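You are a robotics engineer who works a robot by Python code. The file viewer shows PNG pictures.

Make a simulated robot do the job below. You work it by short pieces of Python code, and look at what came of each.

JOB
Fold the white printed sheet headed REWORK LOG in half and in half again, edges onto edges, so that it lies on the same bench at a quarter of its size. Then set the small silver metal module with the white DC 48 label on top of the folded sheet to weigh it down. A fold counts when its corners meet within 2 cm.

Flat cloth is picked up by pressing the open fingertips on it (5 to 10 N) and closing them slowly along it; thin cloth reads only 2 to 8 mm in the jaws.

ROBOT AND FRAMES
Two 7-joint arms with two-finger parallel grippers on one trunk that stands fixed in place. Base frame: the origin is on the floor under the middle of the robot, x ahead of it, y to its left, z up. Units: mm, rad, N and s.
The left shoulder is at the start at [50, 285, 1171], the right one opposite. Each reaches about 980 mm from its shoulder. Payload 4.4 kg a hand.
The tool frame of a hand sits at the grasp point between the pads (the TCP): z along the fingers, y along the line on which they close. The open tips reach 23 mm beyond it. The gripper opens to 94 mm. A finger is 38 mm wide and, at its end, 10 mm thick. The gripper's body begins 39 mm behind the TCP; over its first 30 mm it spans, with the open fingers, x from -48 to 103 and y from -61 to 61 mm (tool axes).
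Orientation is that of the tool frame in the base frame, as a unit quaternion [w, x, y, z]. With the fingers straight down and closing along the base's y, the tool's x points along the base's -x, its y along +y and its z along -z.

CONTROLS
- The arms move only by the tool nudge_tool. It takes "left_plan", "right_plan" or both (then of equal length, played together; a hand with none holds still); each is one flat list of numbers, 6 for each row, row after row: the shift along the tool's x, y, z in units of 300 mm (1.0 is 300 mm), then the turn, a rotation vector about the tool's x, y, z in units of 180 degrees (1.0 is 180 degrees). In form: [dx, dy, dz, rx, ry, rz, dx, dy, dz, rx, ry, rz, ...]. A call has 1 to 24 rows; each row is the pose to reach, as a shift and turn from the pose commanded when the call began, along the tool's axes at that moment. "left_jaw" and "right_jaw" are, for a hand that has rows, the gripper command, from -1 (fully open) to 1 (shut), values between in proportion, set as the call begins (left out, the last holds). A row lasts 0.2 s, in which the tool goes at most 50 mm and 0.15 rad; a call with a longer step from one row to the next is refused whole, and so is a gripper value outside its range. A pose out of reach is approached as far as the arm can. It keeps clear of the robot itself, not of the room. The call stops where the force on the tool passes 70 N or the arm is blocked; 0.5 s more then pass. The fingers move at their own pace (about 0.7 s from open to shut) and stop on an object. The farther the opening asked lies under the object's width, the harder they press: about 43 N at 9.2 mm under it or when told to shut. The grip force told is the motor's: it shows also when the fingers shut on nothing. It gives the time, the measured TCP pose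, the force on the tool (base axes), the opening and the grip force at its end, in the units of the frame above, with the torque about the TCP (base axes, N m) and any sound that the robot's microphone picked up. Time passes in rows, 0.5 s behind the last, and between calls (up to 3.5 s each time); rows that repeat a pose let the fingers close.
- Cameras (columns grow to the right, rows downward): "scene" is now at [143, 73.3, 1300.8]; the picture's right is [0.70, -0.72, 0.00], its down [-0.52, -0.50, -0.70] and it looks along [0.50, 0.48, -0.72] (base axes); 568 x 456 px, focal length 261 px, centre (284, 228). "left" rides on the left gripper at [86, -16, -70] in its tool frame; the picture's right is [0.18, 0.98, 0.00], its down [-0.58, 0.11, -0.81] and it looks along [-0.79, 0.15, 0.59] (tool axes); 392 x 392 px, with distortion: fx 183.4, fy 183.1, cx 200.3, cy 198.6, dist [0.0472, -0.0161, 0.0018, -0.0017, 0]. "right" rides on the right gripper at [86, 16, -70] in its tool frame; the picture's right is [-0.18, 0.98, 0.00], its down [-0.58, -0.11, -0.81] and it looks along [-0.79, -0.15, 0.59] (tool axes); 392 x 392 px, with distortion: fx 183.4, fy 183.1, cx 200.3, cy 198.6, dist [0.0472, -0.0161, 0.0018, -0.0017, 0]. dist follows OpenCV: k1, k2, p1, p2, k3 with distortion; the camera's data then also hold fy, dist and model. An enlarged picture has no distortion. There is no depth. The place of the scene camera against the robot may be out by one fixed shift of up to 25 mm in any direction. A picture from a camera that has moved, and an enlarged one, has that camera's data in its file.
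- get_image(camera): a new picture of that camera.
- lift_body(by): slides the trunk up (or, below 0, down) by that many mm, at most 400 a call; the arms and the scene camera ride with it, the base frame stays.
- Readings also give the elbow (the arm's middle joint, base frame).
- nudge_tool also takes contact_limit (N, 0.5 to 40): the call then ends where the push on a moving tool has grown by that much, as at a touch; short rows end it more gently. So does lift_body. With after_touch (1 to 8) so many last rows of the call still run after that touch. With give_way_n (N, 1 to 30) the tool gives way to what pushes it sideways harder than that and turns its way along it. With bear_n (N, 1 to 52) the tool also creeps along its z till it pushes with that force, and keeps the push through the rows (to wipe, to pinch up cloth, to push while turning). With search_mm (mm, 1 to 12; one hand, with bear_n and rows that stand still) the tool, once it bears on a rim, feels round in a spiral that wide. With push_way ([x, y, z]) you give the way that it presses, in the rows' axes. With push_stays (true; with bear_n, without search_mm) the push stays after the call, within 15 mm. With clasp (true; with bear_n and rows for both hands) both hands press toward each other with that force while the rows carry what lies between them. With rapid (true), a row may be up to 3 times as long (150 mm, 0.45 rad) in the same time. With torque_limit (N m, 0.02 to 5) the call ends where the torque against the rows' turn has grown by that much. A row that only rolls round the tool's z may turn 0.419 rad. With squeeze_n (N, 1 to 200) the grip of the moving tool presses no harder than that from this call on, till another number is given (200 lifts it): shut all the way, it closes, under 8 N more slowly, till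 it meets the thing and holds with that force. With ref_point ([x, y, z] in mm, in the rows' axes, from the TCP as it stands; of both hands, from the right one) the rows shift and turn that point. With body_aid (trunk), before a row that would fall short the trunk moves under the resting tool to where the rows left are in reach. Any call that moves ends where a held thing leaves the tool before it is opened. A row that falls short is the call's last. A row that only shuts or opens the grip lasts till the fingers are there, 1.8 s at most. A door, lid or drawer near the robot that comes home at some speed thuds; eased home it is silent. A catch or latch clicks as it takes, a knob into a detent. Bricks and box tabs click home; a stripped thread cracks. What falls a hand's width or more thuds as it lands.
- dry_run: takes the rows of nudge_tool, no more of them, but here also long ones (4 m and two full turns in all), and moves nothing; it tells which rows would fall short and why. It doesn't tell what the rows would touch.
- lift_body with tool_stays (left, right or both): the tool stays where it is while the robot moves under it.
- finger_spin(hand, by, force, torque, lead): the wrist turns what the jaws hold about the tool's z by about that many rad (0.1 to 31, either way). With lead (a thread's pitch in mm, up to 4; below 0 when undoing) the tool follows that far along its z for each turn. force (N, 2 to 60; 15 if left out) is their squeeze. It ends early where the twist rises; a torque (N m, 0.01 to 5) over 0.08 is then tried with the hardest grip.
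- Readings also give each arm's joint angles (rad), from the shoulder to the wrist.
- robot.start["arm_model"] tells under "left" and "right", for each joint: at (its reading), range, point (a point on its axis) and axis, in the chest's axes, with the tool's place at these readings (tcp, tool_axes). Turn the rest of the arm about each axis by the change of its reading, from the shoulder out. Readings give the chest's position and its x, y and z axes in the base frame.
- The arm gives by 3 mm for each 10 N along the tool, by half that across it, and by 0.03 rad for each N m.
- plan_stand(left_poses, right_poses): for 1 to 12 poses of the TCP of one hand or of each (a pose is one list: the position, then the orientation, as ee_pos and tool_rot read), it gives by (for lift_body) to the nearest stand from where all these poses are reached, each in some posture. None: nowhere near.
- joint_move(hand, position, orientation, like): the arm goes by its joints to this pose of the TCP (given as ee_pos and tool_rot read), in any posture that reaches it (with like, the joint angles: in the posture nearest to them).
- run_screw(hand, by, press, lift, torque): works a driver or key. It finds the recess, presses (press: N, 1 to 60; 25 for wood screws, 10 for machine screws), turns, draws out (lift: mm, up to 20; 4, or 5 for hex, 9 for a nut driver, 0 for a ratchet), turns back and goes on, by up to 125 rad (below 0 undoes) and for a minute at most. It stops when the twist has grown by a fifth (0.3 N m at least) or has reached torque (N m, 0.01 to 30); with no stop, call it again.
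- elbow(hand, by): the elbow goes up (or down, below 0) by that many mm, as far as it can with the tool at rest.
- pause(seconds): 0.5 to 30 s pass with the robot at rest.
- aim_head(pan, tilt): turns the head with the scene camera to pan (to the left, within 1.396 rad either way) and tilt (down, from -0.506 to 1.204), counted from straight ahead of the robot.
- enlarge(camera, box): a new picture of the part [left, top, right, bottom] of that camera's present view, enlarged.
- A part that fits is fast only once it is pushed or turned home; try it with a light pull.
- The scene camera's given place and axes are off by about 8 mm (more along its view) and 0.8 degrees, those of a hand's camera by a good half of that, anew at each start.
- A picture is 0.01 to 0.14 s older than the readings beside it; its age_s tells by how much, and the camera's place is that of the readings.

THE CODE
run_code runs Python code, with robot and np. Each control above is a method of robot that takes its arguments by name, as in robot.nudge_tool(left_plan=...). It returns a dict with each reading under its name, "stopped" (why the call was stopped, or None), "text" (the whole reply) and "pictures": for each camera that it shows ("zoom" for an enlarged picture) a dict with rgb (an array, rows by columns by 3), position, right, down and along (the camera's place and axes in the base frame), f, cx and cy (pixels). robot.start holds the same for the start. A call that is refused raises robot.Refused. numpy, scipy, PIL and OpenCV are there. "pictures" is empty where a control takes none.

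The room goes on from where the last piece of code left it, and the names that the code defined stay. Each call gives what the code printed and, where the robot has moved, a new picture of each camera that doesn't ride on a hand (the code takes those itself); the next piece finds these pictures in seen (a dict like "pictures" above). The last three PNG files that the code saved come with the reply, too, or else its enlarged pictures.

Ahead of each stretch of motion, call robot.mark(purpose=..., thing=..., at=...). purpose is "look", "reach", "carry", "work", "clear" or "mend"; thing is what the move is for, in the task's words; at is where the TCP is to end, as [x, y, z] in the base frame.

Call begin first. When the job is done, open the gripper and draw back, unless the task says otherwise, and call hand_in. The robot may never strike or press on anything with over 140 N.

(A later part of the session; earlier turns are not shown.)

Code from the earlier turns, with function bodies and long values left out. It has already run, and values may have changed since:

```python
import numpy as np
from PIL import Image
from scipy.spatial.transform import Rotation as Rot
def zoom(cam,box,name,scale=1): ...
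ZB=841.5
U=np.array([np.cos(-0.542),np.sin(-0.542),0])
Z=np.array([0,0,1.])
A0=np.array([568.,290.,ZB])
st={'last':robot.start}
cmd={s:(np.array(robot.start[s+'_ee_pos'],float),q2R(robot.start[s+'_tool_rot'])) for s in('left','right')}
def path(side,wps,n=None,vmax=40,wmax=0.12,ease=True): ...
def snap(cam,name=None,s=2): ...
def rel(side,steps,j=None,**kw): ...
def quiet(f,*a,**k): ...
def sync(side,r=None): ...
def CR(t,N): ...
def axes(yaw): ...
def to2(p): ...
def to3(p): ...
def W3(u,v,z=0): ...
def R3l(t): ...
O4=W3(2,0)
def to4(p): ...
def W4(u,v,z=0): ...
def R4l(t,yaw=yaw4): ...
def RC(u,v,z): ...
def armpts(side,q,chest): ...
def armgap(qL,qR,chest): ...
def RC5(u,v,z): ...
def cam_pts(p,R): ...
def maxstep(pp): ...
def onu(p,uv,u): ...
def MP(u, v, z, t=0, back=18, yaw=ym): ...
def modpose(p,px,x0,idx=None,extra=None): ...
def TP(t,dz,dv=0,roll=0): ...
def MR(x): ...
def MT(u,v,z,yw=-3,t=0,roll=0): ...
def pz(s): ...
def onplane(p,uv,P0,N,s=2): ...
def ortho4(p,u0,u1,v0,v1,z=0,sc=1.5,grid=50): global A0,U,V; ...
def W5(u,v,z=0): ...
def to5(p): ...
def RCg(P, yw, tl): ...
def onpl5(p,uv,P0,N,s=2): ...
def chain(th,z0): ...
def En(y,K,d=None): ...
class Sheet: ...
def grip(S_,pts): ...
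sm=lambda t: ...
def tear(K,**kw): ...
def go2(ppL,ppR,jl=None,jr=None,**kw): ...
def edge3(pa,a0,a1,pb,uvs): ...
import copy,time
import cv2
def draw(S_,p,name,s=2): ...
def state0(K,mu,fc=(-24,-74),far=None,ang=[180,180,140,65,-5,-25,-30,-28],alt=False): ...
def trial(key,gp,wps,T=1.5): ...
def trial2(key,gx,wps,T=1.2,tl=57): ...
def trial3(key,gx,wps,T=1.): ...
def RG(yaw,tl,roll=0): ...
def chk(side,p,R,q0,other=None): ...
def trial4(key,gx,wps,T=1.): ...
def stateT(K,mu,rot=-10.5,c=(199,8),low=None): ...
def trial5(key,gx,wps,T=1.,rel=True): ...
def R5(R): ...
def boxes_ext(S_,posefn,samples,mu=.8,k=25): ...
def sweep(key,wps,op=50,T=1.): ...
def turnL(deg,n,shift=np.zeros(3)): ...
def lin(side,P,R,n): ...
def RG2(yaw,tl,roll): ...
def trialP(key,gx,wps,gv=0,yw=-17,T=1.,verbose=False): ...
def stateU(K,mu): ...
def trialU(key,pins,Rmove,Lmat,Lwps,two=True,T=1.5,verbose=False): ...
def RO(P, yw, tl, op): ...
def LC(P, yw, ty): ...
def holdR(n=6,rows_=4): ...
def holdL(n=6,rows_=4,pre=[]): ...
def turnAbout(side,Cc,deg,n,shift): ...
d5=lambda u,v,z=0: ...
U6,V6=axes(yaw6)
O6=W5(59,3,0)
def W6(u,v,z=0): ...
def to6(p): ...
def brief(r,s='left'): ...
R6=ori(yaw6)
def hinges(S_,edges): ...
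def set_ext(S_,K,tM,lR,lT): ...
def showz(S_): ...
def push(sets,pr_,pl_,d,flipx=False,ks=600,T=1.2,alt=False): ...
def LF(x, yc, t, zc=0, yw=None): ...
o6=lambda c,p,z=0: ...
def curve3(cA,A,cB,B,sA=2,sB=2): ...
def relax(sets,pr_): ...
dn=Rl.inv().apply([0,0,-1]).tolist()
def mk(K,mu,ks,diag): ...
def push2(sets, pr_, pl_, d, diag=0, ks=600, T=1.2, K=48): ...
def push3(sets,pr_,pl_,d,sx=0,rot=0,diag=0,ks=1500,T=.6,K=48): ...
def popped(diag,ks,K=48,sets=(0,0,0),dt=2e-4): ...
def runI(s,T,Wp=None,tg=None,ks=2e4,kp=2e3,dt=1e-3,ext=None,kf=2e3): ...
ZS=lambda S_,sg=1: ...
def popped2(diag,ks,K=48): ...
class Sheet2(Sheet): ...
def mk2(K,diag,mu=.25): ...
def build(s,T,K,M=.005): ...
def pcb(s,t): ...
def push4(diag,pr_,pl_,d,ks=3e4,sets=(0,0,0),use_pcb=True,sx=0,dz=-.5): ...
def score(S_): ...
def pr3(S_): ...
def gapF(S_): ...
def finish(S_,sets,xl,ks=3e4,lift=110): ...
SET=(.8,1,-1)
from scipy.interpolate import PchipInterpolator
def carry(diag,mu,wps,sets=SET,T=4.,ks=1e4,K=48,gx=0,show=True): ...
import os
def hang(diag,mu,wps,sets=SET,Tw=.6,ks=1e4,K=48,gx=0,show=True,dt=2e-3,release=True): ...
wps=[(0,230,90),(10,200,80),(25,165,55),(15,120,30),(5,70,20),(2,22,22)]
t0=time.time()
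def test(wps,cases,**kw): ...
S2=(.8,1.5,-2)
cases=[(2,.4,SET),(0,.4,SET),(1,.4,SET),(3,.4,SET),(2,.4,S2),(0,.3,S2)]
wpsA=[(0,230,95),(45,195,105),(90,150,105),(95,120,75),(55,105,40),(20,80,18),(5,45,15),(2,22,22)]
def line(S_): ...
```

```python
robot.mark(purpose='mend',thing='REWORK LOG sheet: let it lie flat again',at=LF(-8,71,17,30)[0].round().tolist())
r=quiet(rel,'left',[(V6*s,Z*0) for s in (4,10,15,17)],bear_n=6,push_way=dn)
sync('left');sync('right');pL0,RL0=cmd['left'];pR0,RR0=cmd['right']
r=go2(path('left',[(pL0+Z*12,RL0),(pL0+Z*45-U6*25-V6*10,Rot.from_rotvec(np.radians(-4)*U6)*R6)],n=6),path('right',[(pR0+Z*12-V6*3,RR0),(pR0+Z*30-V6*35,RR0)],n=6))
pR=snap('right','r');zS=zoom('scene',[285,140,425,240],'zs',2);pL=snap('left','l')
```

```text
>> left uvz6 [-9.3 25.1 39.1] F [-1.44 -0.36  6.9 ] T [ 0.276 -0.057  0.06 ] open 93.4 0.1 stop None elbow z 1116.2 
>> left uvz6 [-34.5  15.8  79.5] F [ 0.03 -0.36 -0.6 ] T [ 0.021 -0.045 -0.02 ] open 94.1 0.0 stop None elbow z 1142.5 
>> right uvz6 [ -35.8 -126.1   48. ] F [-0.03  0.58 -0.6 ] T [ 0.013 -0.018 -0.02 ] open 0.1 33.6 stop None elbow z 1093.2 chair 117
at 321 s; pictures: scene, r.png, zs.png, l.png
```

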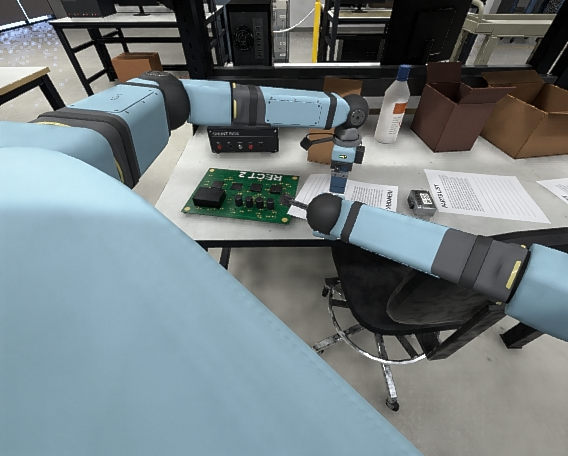

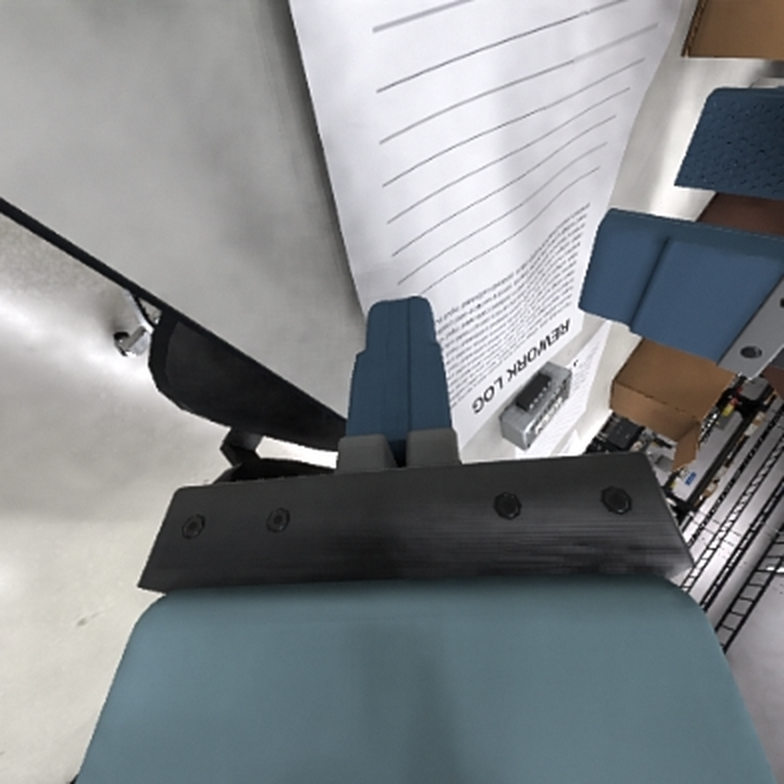

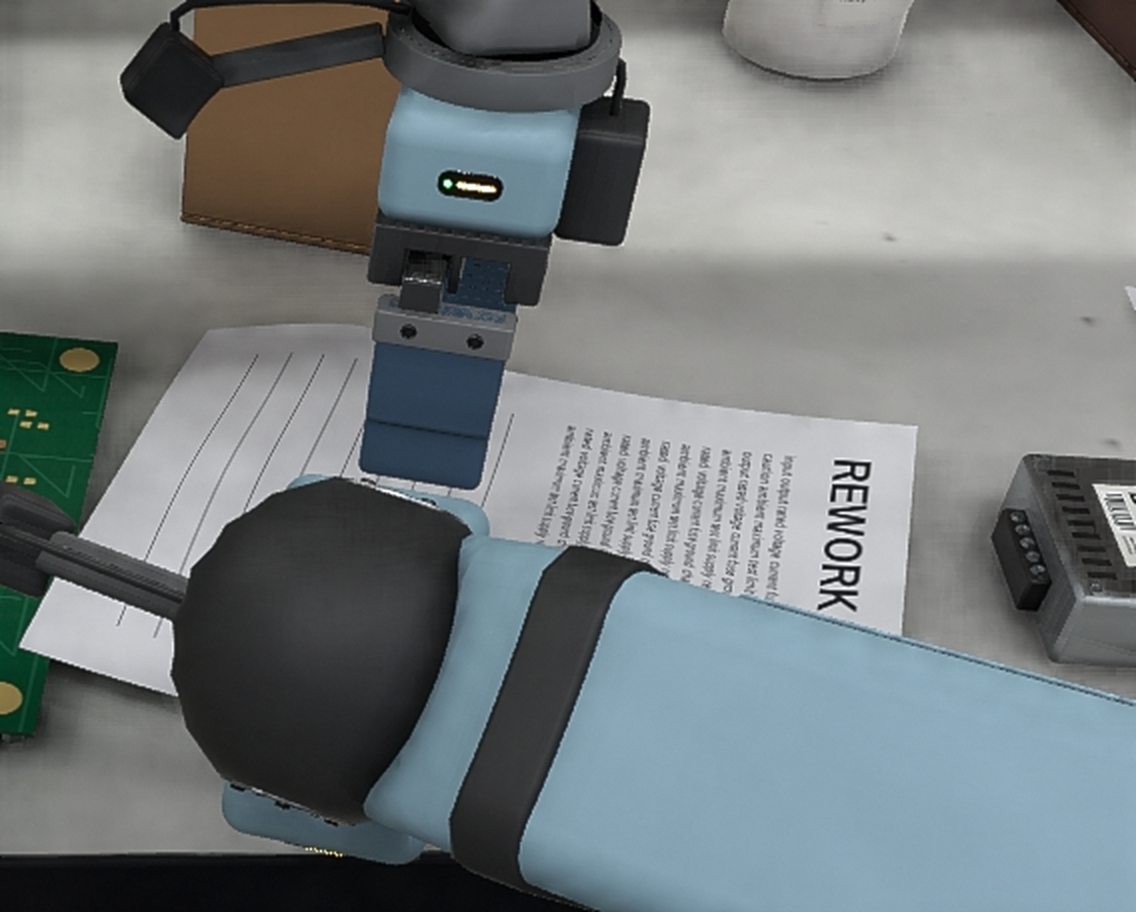

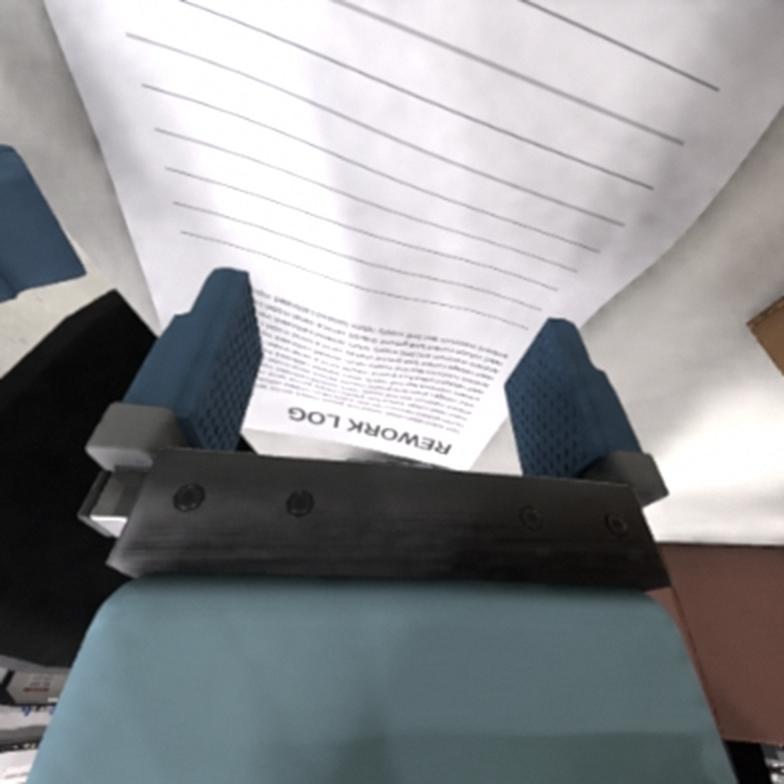

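```python
za=zoom('scene',[295,165,410,235],'za',2)
r=robot.pause(seconds=8);st['last']=r
zb=zoom('scene',[295,165,410,235],'zb',2);pL2=snap('left');pR2=snap('right')
d_=np.abs(cv2.GaussianBlur(pL2['rgb'].astype(np.float32),(0,0),.7)-cv2.GaussianBlur(pL['rgb'].astype(np.float32),(0,0),.7)).mean(2)
Image.fromarray(np.clip(d_*8,0,255).astype(np.uint8)).resize((784,784)).save('d.png')
```

```text
at 329 s; pictures: scene, za.png, zb.png, d.png
```

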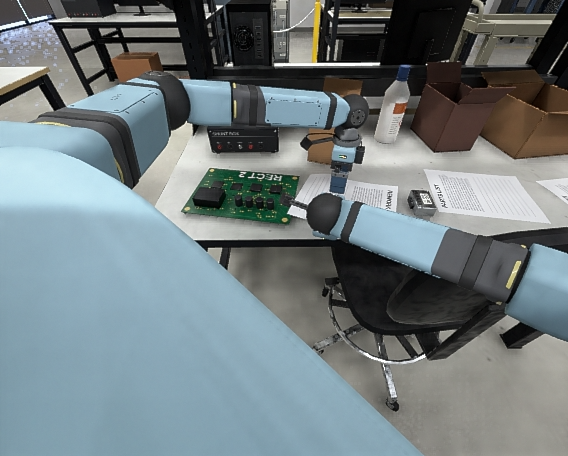

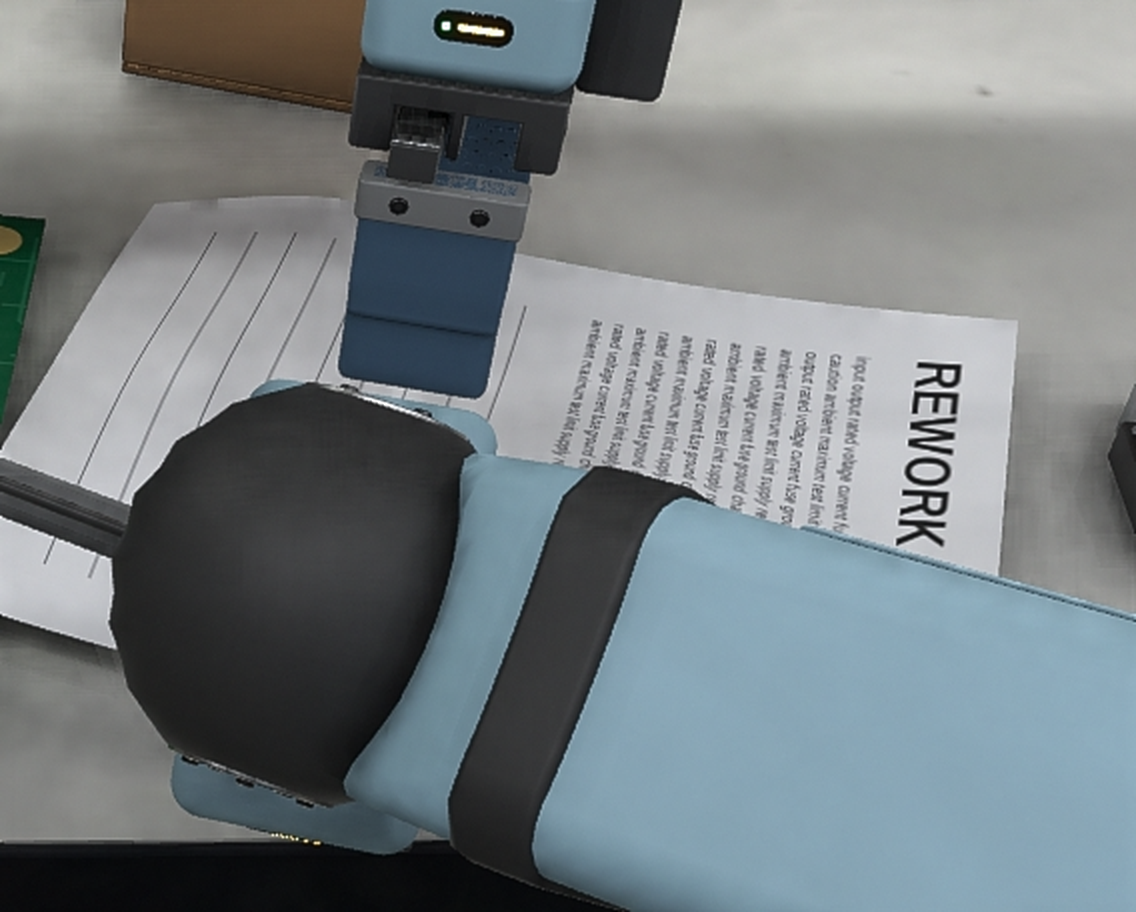

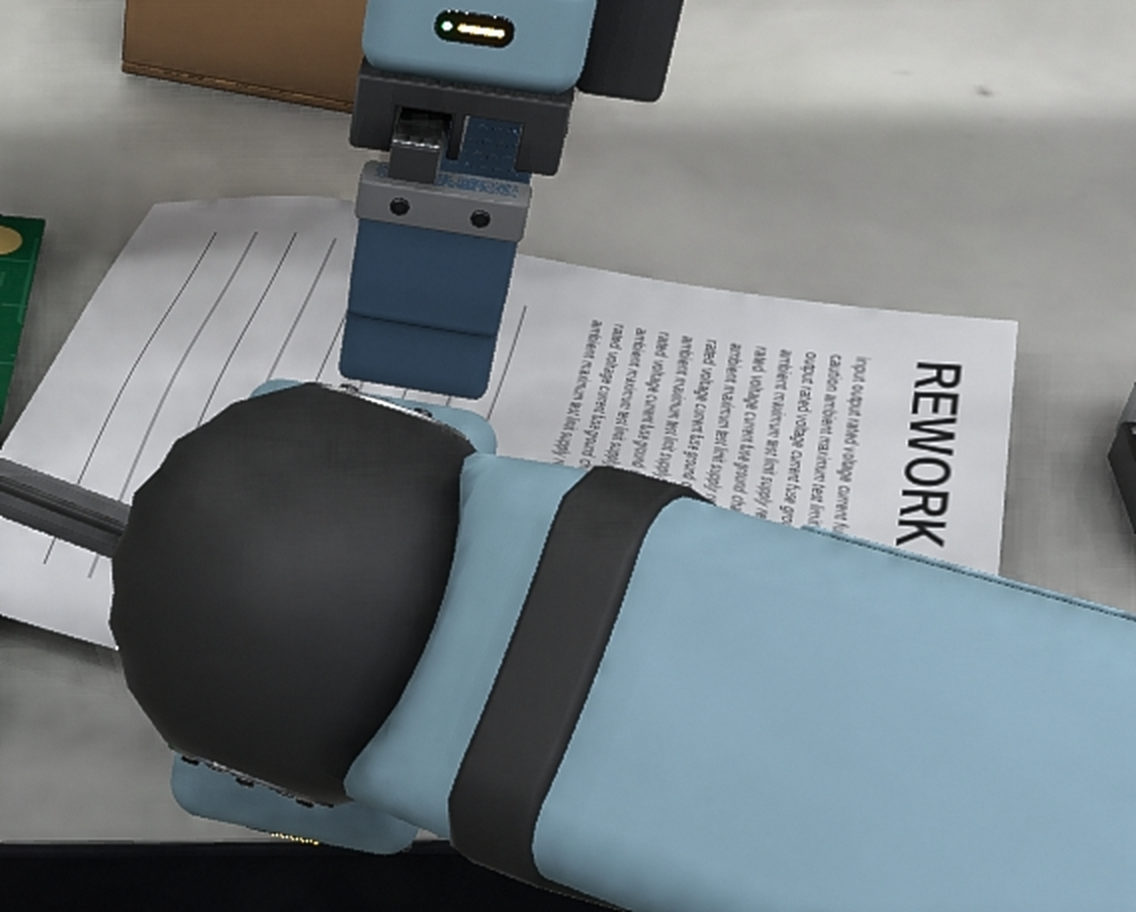

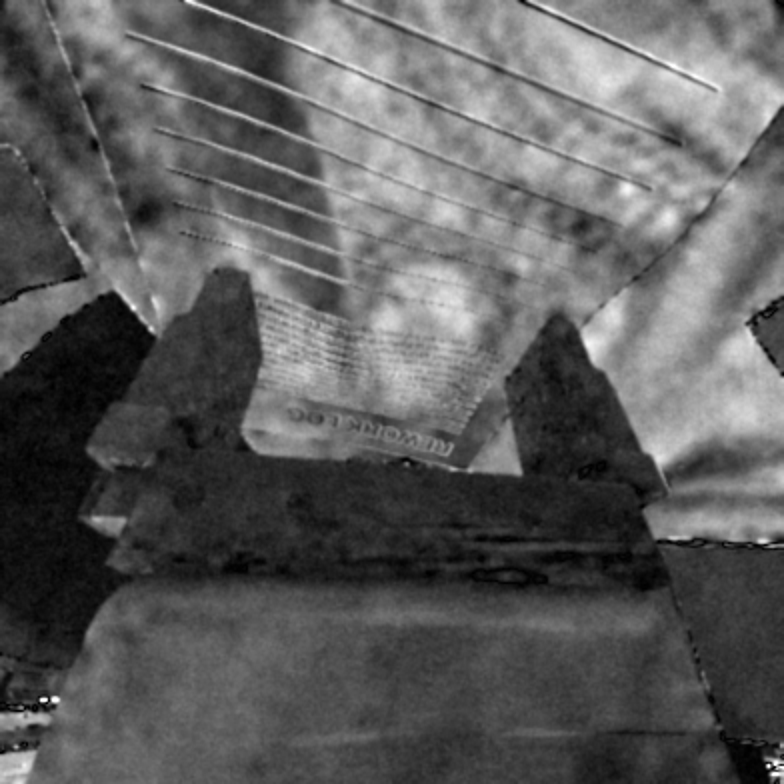

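```python
def rand_ext(S_,seed,sig=.35,tM=.7,lsg=.5,K=48):
    rs=np.random.RandomState(seed);cnt={}
    for t in S_.T:
        for k in range(3): e=tuple(sorted((t[k],t[(k+1)%3])));cnt[e]=cnt.get(e,0)+1
    Es=[e for e,c in cnt.items() if c==2];H=hinges(S_,Es);kt=K*1e-3*.005*9.81/4;kl=kt*(34.6/52.75)**2
    M=[]
    for a,b in Es:
        k_={1:kt,5:kl}.get(b-a,kt+kl);m=k_*rs.randn()*sig*(1 if b-a in(1,5) else .5)
        if b-a==1 and a//5==4: m+=kt*tM
        if b-a==5 and a%5==2: m+=kl*lsg*(1 if a//5<4 else -1)
        M.append(m)
    M=np.array(M);n=len(S_.x);Sm=[np.eye(n)[H[:,k]].T for k in range(4)]
    def cr(a,b): return np.c_[a[:,1]*b[:,2]-a[:,2]*b[:,1],a[:,2]*b[:,0]-a[:,0]*b[:,2],a[:,0]*b[:,1]-a[:,1]*b[:,0]]
    def ext(s,t):
        x0,x1,x2,x3=[s.x[H[:,k]] for k in range(4)];e=x1-x0;L2=(e*e).sum(1)[:,None];L=np.sqrt(L2)
        n1=cr(e,x2-x0);n2=cr(x3-x0,e);q1=(n1*n1).sum(1)[:,None];q2=(n2*n2).sum(1)[:,None];m=M[:,None]*(n1*n2).sum(1)[:,None]/np.sqrt(q1*q2)
        g2=-n1*L/q1*m;g3=-n2*L/q2*m;a2=((x2-x0)*e).sum(1)[:,None]/L2;a3=((x3-x0)*e).sum(1)[:,None]/L2
        return Sm[2]@g2+Sm[3]@g3-Sm[0]@((1-a2)*g2+(1-a3)*g3)-Sm[1]@(a2*g2+a3*g3)
    return ext
def push5(seed,pr_,pl_,d,ks=1.5e4,dt=1.5e-3):
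    S_=mk2(48,2+seed%2,.4);ex=rand_ext(S_,seed);runI(S_,.35,ks=ks,ext=ex,dt=dt);h0=round(S_.x[:,2].max()*1e3)
    Wp,g=grip(S_,pr_+pl_);g0=g.copy();g0[:,2]=0;runI(S_,.25,Wp,lambda t:g+(g0-g)*t,ks=ks,ext=ex,kp=1e3,dt=dt)
    dv=np.zeros_like(g0);dv[len(pr_):,1]=-d;runI(S_,.7,Wp,lambda t:g0+dv*t*t,ks=ks,ext=ex,kp=1e3,dt=dt);runI(S_,.2,Wp,lambda t:g0+dv,ks=ks,ext=ex,kp=1e3,dt=dt);return S_,h0
KZ=40.;t0=time.time()
lay={'as before':([(-54,-87),(-16,-87)],[(-27,70),(11,70)]),'centred':([(-19,-87),(19,-87)],[(-19,68),(19,68)]),'wide right':([(-58,-80),(46,-80)],[(-19,68),(19,68)]),'both wide':([(-58,-80),(46,-80)],[(-52,68),(52,68)])}
for k,(a,b) in lay.items():
    out=[push5(s,a,b,18) for s in range(10)];print(k,[score(o[0]) for o in out]);
print([o[1] for o in out],time.time()-t0)
```

```text
as before [(97, 21), (119, 20), (116, 14), (125, -9), (104, 15), (86, 4), (69, -3), (68, 14), (54, -5), (87, 6)]
centred [(93, 30), (61, -8), (94, 21), (73, -2), (100, 25), (92, 3), (99, 31), (67, 15), (98, 29), (82, 0)]
wide right [(38, -1), (38, -7), (104, 16), (55, -12), (57, -4), (94, -9), (107, 29), (65, 26), (78, -8), (73, -9)]
both wide [(78, 8), (64, -7), (68, -13), (70, -10), (73, 3), (78, -12), (67, -10), (67, -8), (56, -25), (55, -10)]
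[17, 15, 14, 8, 10, 20, 14, 11, 12, 18] 46.39094161987305
at 329 s; pictures: none, as the robot has not moved
```

```python
def chain(z,ph,x0,K=48):
    # 2D model: four cells, first one clamped; returns node positions with the last node on the bench
    from scipy.optimize import minimize
    k=K*(34.6/52.75)**2*2;c=52.75
    def nodes(a): a=np.r_[np.radians(ph),a];return np.r_[0,np.cumsum(c*np.cos(a))],z-np.r_[0,np.cumsum(c*np.sin(a))],a
    def E(a): y,zz,aa=nodes(a);return k*np.sum(1-np.cos(np.diff(aa)))+zz[2:].sum()/5+2*np.sum(np.minimum(zz,0)**2)
    a=minimize(E,x0,method='BFGS').x;y,zz,_=nodes(a);return a,y,zz
a=np.radians([115,125,135])
for z,ph in[(190,110),(160,120),(130,120),(115,100),(110,80),(110,60),(105,40),(95,25),(70,20),(45,18),(22,20)]:
    a,y,zz=chain(z,ph,a);print(z,ph,np.degrees(a).round(),np.c_[y-y[-1],zz].round().astype(int).tolist())
```

```text
190 110 [110. 117. 124.] [[89, 190], [71, 140], [53, 91], [29, 44], [0, 0]]
160 120 [122. 133. 144.] [[133, 160], [107, 114], [78, 70], [43, 31], [0, 0]]
130 120 [129. 147. 163.] [[155, 130], [128, 84], [95, 44], [51, 15], [0, 0]]
115 100 [126. 157. 180.] [[142, 115], [133, 63], [101, 21], [53, 0], [0, 0]]
110 80 [124. 164. 180.] [[124, 110], [133, 58], [103, 15], [53, 0], [0, 0]]
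110 60 [115. 162. 180.] [[98, 110], [125, 64], [103, 16], [53, 0], [0, 0]]
105 40 [102. 158. 180.] [[72, 105], [113, 71], [102, 19], [53, 0], [0, 0]]
95 25 [ 92. 158. 180.] [[56, 95], [104, 73], [102, 20], [53, 0], [0, 0]]
70 20 [121. 172. 180.] [[83, 70], [132, 52], [105, 7], [53, 0], [0, 0]]
45 18 [147. 180. 180.] [[100, 45], [150, 29], [105, 0], [53, 0], [0, 0]]
22 20 [176. 180. 180.] [[109, 22], [158, 4], [105, 0], [53, 0], [0, 0]]
at 329 s; pictures: none, as the robot has not moved
```

```python
def fold2(seed,wps,npin,mu=.4,Tw=.5,ks=1e4,dt=2e-3,show=False,gx=0,sig=.35):
    S_=mk2(48,2+seed%2 if seed<8 else seed%2,mu);ex=rand_ext(S_,seed,sig=sig);runI(S_,.3,ks=ks,ext=ex,dt=dt)
    pts=[(gx-17,-104),(gx+17,-104),(gx-17,-81),(gx+17,-81)];Wp,g=grip(S_,pts)
    W_=np.array([(-105.5,0,0)]+wps,float);f=PchipInterpolator(np.arange(len(W_)),W_);WP=Wp;gp=np.zeros((0,3));dy=0
    def G(s):
        y,z,ph=f(s);ph=np.radians(ph);return np.array([[a,dy+y+(b+105.5)*np.cos(ph),z-(b+105.5)*np.sin(ph)] for a,b in pts])
    def rep(tag):
        X=(S_.x.reshape(9,5,3)*1e3).round().astype(int)
        if show: print('  ',tag,'mid',X[4,:,1:].tolist(),'R',X[0,:,1:].tolist(),'T',X[8,:,1:].tolist())
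    for i in range(len(wps)):
        if i==npin:
            W2,gp=grip(S_,[(-118,68),(-118,102)]);gp0=gp.copy();gp[:,2]=0;WP=np.vstack([Wp,W2]);e=tab[-1]
            runI(S_,.3,WP,lambda t:np.vstack([e,gp0+(gp-gp0)*t]),ks=ks,ext=ex,kp=300,dt=dt);off=S_.x[24,1]*1e3-105.5;W_[i+1:,0]+=off;f=PchipInterpolator(np.arange(len(W_)),W_)
        tab=[G(i+t) for t in np.linspace(0,1,251)]
        runI(S_,Tw,WP,lambda t:np.vstack([tab[int(min(t,1)*250)],gp]),ks=ks,ext=ex,kp=300,dt=dt);rep(wps[i])
    runI(S_,.4,WP,lambda t:np.vstack([tab[-1],gp]),ks=ks,ext=ex,kp=300,dt=dt);rep('held');g1=gapF(S_);cz=(S_.x[2::5,2]*1e3).round().astype(int).tolist()
    runI(S_,.5,Wp,lambda t:tab[-1],ks=ks,ext=ex,kp=300,dt=dt);g2=gapF(S_);rep('unpinned');return S_,g1,cz,g2,ex,Wp,tab[-1]
wpsF=[(-95,55,30),(-60,115,70),(-15,125,100),(30,108,125),(70,70,145),(99,27,152)]
t0=time.time()
for seed in range(10):
    o=fold2(seed,wpsF,2,show=seed==0);print(seed,'gaps',o[1][::2],'crease z',o[2][::2],'unpinned',o[3][::2])
print(time.time()-t0)
```

```text
(-95, 55, 30) mid [[-98, 51], [-47, 36], [4, 23], [54, 7], [106, -1]] R [[-104, 14], [-52, 12], [0, 12], [53, 6], [105, 0]] T [[-95, 49], [-48, 27], [-2, 1], [51, 0], [104, 0]]
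   (-60, 115, 70) mid [[-59, 115], [-42, 66], [7, 46], [53, 20], [103, 1]] R [[-90, 85], [-40, 66], [9, 49], [56, 24], [103, 0]] T [[-71, 107], [-37, 67], [-5, 24], [44, 6], [96, 0]]
   (-15, 125, 100) mid [[-11, 124], [-25, 74], [23, 53], [69, 27], [115, 1]] R [[-61, 109], [-24, 73], [15, 37], [52, -1], [104, 0]] T [[-34, 122], [-11, 75], [7, 26], [56, 5], [108, 0]]
   (30, 108, 125) mid [[34, 107], [-1, 67], [47, 59], [93, 46], [139, 33]] R [[-34, 126], [-4, 87], [24, 46], [52, 3], [104, 0]] T [[38, 98], [65, 55], [87, 10], [134, 0], [183, 0]]
   (70, 70, 145) mid [[74, 73], [31, 43], [62, 28], [100, 25], [139, 23]] R [[107, 75], [67, 106], [65, 56], [53, 7], [105, 0]] T [[91, 62], [123, 33], [153, 0], [191, 0], [230, 0]]
   (99, 27, 152) mid [[107, 25], [56, 15], [54, -10], [78, 9], [102, 29]] R [[108, 98], [56, 105], [63, 57], [55, 10], [107, -1]] T [[80, -2], [127, 0], [172, 0], [191, 31], [211, 62]]
   held mid [[107, 26], [56, 15], [54, -11], [77, 10], [100, 31]] R [[109, 99], [57, 105], [63, 57], [55, 10], [107, -1]] T [[83, -2], [129, 0], [173, 0], [190, 34], [207, 68]]
   unpinned mid [[107, 27], [56, 13], [55, -11], [77, 13], [99, 37]] R [[103, 96], [52, 107], [60, 59], [52, 13], [104, 5]] T [[90, -1], [133, 1], [174, 1], [191, 35], [208, 70]]
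0 gaps [108, 55, 127, 157, 192] crease z [57, 38, -11, -12, 0] unpinned [101, 54, 129, 161, 193]
1 gaps [134, 134, 115, 112, 105] crease z [14, -6, 22, -2, 19] unpinned [108, 112, 107, 108, 108]
2 gaps [108, 85, 105, 159, 167] crease z [56, 14, -10, 1, 10] unpinned [141, 123, 113, 115, 110]
3 gaps [134, 99, 128, 176, 211] crease z [33, 3, 15, -10, 1] unpinned [149, 125, 124, 178, 211]
4 gaps [127, 99, 104, 151, 159] crease z [21, -16, -13, 16, 19] unpinned [138, 136, 113, 119, 115]
5 gaps [62, 26, 26, 37, 0] crease z [38, 17, 7, 6, 0] unpinned [100, 38, 26, 46, 1]
6 gaps [72, 103, 126, 176, 187] crease z [56, 13, 13, 3, 36] unpinned [113, 114, 113, 113, 114]
7 gaps [119, 127, 102, 120, 126] crease z [-2, 15, 16, -1, 30] unpinned [129, 121, 109, 106, 109]
8 gaps [131, 64, 104, 112, 115] crease z [36, 7, 22, 1, 17] unpinned [131, 121, 111, 112, 109]
9 gaps [76, 79, 145, 128, 138] crease z [23, 3, 10, 4, 16] unpinned [114, 109, 112, 110, 113]
23.661932706832886
at 329 s; pictures: none, as the robot has not moved
```

```python
import linecache, inspect, time
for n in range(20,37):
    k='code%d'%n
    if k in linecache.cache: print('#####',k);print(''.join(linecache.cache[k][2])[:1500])
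s=snap('scene','s',2)
l=snap('left','l',2);r_=snap('right','r',2)
```

```text
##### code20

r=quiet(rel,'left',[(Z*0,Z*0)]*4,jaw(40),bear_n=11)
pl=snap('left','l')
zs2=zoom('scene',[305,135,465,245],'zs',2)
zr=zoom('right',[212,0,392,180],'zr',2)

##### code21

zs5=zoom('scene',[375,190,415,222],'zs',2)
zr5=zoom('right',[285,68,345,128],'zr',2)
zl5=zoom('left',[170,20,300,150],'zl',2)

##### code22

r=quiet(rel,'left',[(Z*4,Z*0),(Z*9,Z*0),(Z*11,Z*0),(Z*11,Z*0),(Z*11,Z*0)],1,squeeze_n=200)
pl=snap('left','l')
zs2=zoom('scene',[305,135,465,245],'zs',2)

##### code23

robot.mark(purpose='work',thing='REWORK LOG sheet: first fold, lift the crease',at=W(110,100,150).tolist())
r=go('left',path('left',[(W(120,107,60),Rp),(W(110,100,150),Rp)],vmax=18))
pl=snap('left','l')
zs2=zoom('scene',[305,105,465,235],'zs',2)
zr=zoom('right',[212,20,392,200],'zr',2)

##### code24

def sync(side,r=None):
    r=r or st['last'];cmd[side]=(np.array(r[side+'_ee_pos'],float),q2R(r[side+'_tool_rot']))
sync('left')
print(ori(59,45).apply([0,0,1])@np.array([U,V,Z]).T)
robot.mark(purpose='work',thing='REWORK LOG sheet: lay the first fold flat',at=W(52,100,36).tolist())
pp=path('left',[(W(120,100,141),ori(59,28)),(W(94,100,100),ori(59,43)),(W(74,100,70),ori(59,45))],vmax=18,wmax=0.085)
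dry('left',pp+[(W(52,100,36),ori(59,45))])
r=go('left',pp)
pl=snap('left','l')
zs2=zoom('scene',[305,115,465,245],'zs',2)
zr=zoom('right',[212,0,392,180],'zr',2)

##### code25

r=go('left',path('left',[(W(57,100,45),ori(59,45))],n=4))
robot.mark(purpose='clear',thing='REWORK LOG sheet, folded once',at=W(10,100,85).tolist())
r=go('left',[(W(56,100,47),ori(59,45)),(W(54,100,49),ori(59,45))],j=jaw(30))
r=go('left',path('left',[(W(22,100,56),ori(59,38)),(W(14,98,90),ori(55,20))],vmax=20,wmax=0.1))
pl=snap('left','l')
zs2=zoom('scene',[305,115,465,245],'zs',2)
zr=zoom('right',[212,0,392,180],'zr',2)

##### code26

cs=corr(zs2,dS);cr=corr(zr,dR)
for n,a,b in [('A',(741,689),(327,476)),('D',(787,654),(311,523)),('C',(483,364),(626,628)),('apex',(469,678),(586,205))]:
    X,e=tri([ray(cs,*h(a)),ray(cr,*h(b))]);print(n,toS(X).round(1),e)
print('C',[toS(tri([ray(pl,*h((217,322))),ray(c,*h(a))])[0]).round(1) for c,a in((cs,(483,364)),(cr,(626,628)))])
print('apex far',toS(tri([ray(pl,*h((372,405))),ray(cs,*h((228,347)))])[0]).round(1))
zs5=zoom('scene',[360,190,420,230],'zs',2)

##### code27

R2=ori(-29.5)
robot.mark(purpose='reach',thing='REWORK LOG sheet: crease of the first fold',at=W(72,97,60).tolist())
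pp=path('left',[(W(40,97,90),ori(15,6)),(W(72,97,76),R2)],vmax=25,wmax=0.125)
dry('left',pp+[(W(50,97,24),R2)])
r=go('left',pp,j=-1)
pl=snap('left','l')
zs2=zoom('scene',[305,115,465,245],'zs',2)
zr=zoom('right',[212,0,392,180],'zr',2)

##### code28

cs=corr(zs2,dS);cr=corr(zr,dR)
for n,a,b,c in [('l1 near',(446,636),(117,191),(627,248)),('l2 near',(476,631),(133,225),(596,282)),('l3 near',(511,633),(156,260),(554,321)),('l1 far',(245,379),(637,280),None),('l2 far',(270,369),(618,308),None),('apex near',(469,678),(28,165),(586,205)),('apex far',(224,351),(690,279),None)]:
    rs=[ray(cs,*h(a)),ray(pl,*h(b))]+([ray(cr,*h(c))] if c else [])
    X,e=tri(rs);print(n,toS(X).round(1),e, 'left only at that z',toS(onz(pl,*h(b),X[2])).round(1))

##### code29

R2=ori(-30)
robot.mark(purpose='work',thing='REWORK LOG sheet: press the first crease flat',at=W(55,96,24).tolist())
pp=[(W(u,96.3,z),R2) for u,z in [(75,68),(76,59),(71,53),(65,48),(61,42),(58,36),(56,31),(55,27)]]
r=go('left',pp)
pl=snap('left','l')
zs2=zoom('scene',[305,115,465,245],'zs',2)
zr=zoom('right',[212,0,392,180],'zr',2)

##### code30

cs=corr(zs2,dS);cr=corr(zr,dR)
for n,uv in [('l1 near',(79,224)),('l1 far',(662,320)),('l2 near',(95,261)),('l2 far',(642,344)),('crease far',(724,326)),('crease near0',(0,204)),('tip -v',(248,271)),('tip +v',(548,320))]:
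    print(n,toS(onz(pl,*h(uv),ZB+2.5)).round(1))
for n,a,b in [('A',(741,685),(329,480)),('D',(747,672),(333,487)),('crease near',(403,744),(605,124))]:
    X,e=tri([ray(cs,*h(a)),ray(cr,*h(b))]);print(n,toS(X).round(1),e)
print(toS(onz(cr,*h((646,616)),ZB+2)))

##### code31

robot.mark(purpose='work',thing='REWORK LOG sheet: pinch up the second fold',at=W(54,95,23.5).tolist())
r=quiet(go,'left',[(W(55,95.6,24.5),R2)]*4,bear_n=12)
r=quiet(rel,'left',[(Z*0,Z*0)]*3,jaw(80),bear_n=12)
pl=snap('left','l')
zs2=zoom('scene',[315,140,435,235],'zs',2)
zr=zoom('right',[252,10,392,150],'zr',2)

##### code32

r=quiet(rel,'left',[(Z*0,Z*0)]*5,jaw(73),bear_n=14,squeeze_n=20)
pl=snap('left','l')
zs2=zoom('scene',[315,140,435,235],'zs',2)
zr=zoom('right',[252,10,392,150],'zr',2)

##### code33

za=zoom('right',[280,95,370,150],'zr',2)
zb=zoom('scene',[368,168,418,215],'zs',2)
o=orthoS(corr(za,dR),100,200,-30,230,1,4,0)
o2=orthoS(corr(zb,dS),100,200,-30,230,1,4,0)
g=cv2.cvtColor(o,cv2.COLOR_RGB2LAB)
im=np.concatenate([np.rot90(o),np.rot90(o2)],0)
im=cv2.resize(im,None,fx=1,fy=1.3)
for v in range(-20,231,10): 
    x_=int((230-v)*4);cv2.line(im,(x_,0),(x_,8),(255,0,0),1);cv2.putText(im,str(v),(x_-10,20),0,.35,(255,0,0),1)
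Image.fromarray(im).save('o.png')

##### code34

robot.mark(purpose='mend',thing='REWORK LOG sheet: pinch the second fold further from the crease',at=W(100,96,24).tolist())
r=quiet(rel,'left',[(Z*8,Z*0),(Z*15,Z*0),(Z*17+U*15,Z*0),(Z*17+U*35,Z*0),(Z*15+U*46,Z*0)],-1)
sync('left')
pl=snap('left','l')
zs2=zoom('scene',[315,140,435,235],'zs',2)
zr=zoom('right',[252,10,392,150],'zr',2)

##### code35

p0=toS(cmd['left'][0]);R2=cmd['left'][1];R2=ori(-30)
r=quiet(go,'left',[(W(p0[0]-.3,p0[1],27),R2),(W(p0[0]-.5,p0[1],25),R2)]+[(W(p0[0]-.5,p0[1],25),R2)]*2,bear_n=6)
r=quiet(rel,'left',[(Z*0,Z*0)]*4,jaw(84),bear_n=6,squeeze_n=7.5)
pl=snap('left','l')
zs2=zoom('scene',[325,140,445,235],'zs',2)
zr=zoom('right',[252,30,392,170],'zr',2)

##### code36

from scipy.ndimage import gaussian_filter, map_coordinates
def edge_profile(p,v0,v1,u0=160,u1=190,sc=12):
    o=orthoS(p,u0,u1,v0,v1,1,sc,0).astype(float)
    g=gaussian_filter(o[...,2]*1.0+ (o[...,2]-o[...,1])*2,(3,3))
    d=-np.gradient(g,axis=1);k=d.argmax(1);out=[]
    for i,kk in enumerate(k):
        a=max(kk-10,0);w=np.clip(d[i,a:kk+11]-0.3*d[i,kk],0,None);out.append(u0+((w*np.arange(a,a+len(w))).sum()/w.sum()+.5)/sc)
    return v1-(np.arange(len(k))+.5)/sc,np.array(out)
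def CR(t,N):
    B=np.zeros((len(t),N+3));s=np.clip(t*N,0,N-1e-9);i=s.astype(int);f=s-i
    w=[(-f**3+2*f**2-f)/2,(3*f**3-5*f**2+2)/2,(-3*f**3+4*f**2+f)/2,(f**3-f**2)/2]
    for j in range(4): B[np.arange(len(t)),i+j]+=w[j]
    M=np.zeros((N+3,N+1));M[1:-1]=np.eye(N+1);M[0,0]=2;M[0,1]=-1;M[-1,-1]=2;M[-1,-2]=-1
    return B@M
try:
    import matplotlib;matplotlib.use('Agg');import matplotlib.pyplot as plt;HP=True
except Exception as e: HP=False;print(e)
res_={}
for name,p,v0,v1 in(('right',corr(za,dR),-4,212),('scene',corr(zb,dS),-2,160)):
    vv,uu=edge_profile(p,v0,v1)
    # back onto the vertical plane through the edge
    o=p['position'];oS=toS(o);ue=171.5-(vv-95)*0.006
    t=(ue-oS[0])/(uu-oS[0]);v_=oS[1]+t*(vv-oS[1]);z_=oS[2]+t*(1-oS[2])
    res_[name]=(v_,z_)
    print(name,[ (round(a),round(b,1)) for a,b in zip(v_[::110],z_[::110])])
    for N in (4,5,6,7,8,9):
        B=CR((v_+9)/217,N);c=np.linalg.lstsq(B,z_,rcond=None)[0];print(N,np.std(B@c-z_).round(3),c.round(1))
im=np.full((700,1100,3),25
at 329 s; pictures: s.png, l.png, r.png
```

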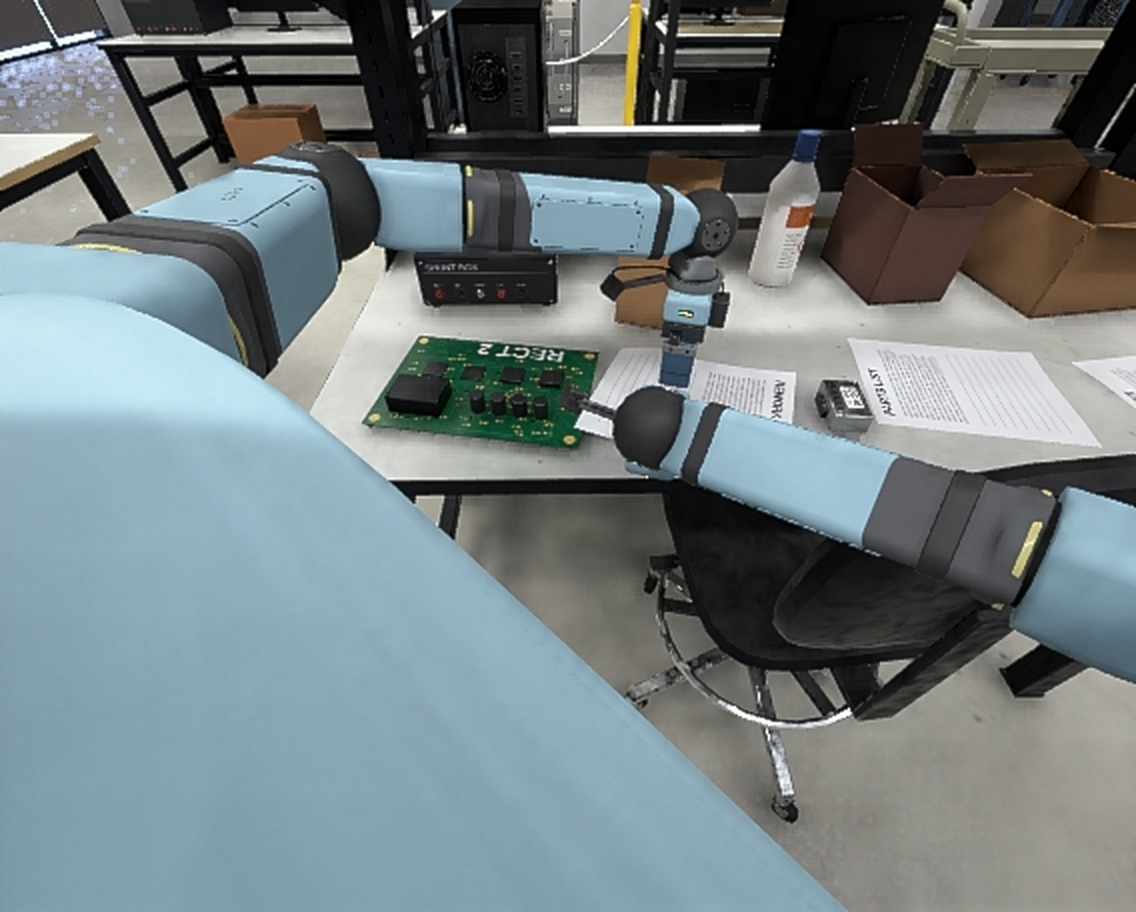

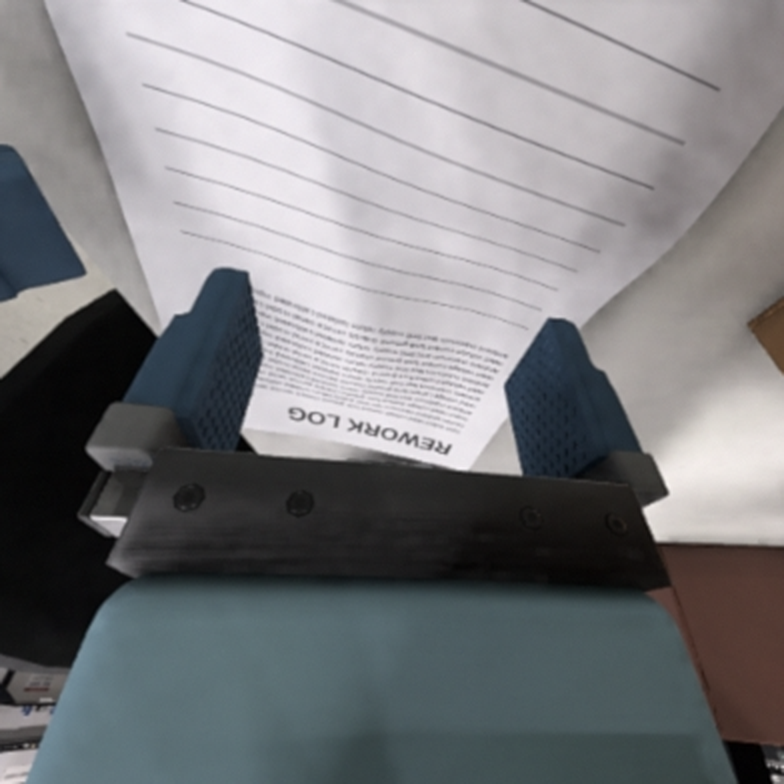

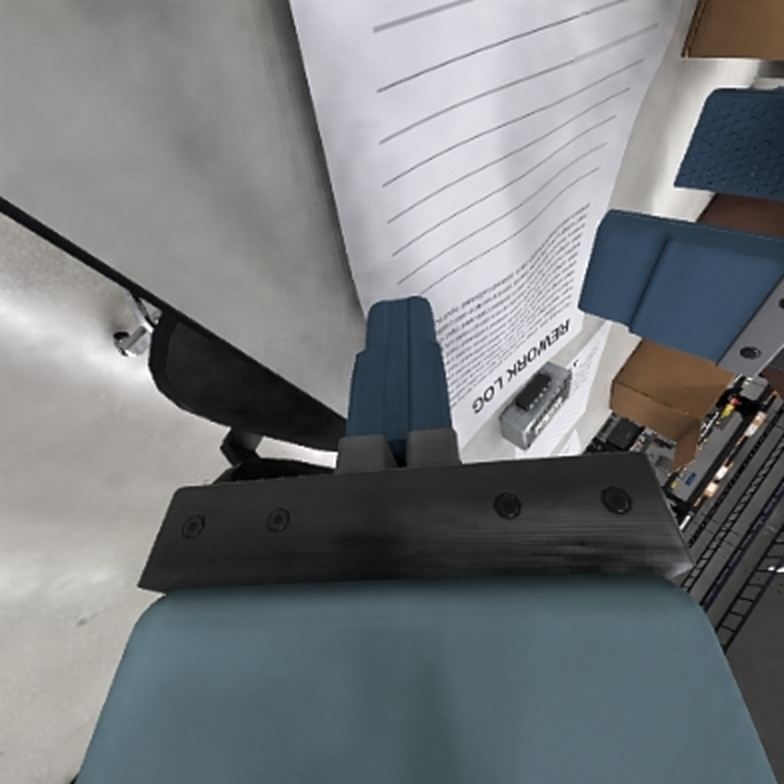

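```python
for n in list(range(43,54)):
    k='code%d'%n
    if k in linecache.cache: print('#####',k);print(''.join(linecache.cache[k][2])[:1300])
print(to5(A0),np.degrees(np.arctan2(U[1],U[0])),O4,O6,ZB)
```

```text
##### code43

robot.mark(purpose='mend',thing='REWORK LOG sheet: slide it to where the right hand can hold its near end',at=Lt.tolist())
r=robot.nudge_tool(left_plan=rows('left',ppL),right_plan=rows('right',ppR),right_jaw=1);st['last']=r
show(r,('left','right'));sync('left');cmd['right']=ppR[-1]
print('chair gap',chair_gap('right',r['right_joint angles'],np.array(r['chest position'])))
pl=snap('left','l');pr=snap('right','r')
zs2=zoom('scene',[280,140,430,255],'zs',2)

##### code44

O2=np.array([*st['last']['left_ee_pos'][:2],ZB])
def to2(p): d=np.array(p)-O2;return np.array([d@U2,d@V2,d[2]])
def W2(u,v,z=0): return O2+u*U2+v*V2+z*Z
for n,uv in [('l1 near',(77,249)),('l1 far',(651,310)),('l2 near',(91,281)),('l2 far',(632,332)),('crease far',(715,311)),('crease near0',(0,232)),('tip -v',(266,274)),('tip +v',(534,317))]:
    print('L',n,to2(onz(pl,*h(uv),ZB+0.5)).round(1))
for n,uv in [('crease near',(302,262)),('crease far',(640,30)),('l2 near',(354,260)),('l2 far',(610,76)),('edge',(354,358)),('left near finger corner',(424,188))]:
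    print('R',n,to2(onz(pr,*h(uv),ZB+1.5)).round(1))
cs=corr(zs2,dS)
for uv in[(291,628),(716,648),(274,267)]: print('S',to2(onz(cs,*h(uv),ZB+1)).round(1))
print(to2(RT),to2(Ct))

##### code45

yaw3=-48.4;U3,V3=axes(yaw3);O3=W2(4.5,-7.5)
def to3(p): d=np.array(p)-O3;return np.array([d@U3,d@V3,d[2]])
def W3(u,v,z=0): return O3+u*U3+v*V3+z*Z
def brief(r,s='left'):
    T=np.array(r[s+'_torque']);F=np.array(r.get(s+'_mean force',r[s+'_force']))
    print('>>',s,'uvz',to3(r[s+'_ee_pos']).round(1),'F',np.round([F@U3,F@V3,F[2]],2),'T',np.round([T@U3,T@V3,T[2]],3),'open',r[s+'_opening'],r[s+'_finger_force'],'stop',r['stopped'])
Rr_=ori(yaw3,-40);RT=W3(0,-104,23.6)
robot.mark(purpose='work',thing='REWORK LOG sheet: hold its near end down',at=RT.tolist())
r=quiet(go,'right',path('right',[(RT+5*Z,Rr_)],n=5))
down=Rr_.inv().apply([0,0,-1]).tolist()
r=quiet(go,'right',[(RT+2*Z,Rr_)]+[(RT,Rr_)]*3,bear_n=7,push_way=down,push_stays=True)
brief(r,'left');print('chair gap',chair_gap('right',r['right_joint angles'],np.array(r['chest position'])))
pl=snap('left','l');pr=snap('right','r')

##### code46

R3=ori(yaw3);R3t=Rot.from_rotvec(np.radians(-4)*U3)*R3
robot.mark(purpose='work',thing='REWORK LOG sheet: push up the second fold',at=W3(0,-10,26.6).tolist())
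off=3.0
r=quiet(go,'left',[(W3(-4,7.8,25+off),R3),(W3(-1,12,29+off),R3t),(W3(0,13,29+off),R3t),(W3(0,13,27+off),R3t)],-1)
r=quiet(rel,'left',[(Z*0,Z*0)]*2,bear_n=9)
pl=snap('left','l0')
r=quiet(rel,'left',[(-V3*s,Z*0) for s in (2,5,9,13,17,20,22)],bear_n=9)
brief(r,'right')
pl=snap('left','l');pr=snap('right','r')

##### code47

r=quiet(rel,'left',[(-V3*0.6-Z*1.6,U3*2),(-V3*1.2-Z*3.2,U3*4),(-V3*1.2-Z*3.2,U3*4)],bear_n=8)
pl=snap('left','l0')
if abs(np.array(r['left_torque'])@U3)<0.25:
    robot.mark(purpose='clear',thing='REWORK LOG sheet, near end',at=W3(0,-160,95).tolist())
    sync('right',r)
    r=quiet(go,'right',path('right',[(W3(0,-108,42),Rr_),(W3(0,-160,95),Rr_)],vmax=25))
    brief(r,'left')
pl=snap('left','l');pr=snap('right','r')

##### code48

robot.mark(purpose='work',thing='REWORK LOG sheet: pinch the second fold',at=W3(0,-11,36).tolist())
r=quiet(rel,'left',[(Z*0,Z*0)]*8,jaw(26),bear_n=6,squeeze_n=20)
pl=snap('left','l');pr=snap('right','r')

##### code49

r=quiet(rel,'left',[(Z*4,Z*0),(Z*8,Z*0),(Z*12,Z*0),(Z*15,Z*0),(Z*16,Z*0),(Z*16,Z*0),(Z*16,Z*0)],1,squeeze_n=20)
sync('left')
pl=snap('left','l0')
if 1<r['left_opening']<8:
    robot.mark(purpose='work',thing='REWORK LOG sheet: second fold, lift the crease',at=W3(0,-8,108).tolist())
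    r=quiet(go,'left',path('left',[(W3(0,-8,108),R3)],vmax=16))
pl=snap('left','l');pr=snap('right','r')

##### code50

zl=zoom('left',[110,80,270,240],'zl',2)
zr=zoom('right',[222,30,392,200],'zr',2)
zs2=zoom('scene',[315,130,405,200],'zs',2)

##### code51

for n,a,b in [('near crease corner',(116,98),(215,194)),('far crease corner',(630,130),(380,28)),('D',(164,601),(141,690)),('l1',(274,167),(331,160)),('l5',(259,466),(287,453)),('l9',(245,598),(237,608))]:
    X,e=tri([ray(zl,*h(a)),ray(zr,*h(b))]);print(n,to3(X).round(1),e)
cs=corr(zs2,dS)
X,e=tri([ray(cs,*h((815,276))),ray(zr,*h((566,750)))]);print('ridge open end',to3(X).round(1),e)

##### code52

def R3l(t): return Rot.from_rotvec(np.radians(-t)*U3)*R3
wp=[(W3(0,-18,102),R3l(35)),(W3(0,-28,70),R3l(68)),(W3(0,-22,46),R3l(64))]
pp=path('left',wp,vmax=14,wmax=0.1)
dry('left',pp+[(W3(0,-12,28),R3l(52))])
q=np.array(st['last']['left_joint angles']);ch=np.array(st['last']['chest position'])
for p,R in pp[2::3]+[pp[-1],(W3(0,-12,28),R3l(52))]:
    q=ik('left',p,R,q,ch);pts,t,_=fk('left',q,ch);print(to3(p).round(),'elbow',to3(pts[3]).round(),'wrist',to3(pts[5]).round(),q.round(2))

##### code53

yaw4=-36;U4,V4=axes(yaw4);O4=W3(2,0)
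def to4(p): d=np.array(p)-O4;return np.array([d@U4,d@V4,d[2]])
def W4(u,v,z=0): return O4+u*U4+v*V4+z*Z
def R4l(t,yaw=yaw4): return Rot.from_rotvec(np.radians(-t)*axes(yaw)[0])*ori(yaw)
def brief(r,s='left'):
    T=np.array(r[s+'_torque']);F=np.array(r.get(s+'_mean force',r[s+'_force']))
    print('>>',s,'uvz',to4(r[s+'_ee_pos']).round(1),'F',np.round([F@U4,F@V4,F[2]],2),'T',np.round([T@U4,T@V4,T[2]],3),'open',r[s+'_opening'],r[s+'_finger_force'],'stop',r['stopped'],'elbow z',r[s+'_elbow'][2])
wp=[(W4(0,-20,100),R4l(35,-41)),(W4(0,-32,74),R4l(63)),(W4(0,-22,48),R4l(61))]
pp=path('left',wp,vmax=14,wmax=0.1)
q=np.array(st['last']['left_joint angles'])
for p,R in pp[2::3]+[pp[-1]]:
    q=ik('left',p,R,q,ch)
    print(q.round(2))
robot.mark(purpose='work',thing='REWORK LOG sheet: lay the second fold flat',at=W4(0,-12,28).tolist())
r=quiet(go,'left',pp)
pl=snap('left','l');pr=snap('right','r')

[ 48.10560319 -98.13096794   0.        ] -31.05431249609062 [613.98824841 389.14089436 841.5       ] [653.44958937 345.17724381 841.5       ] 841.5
at 329 s; pictures: none, as the robot has not moved
```

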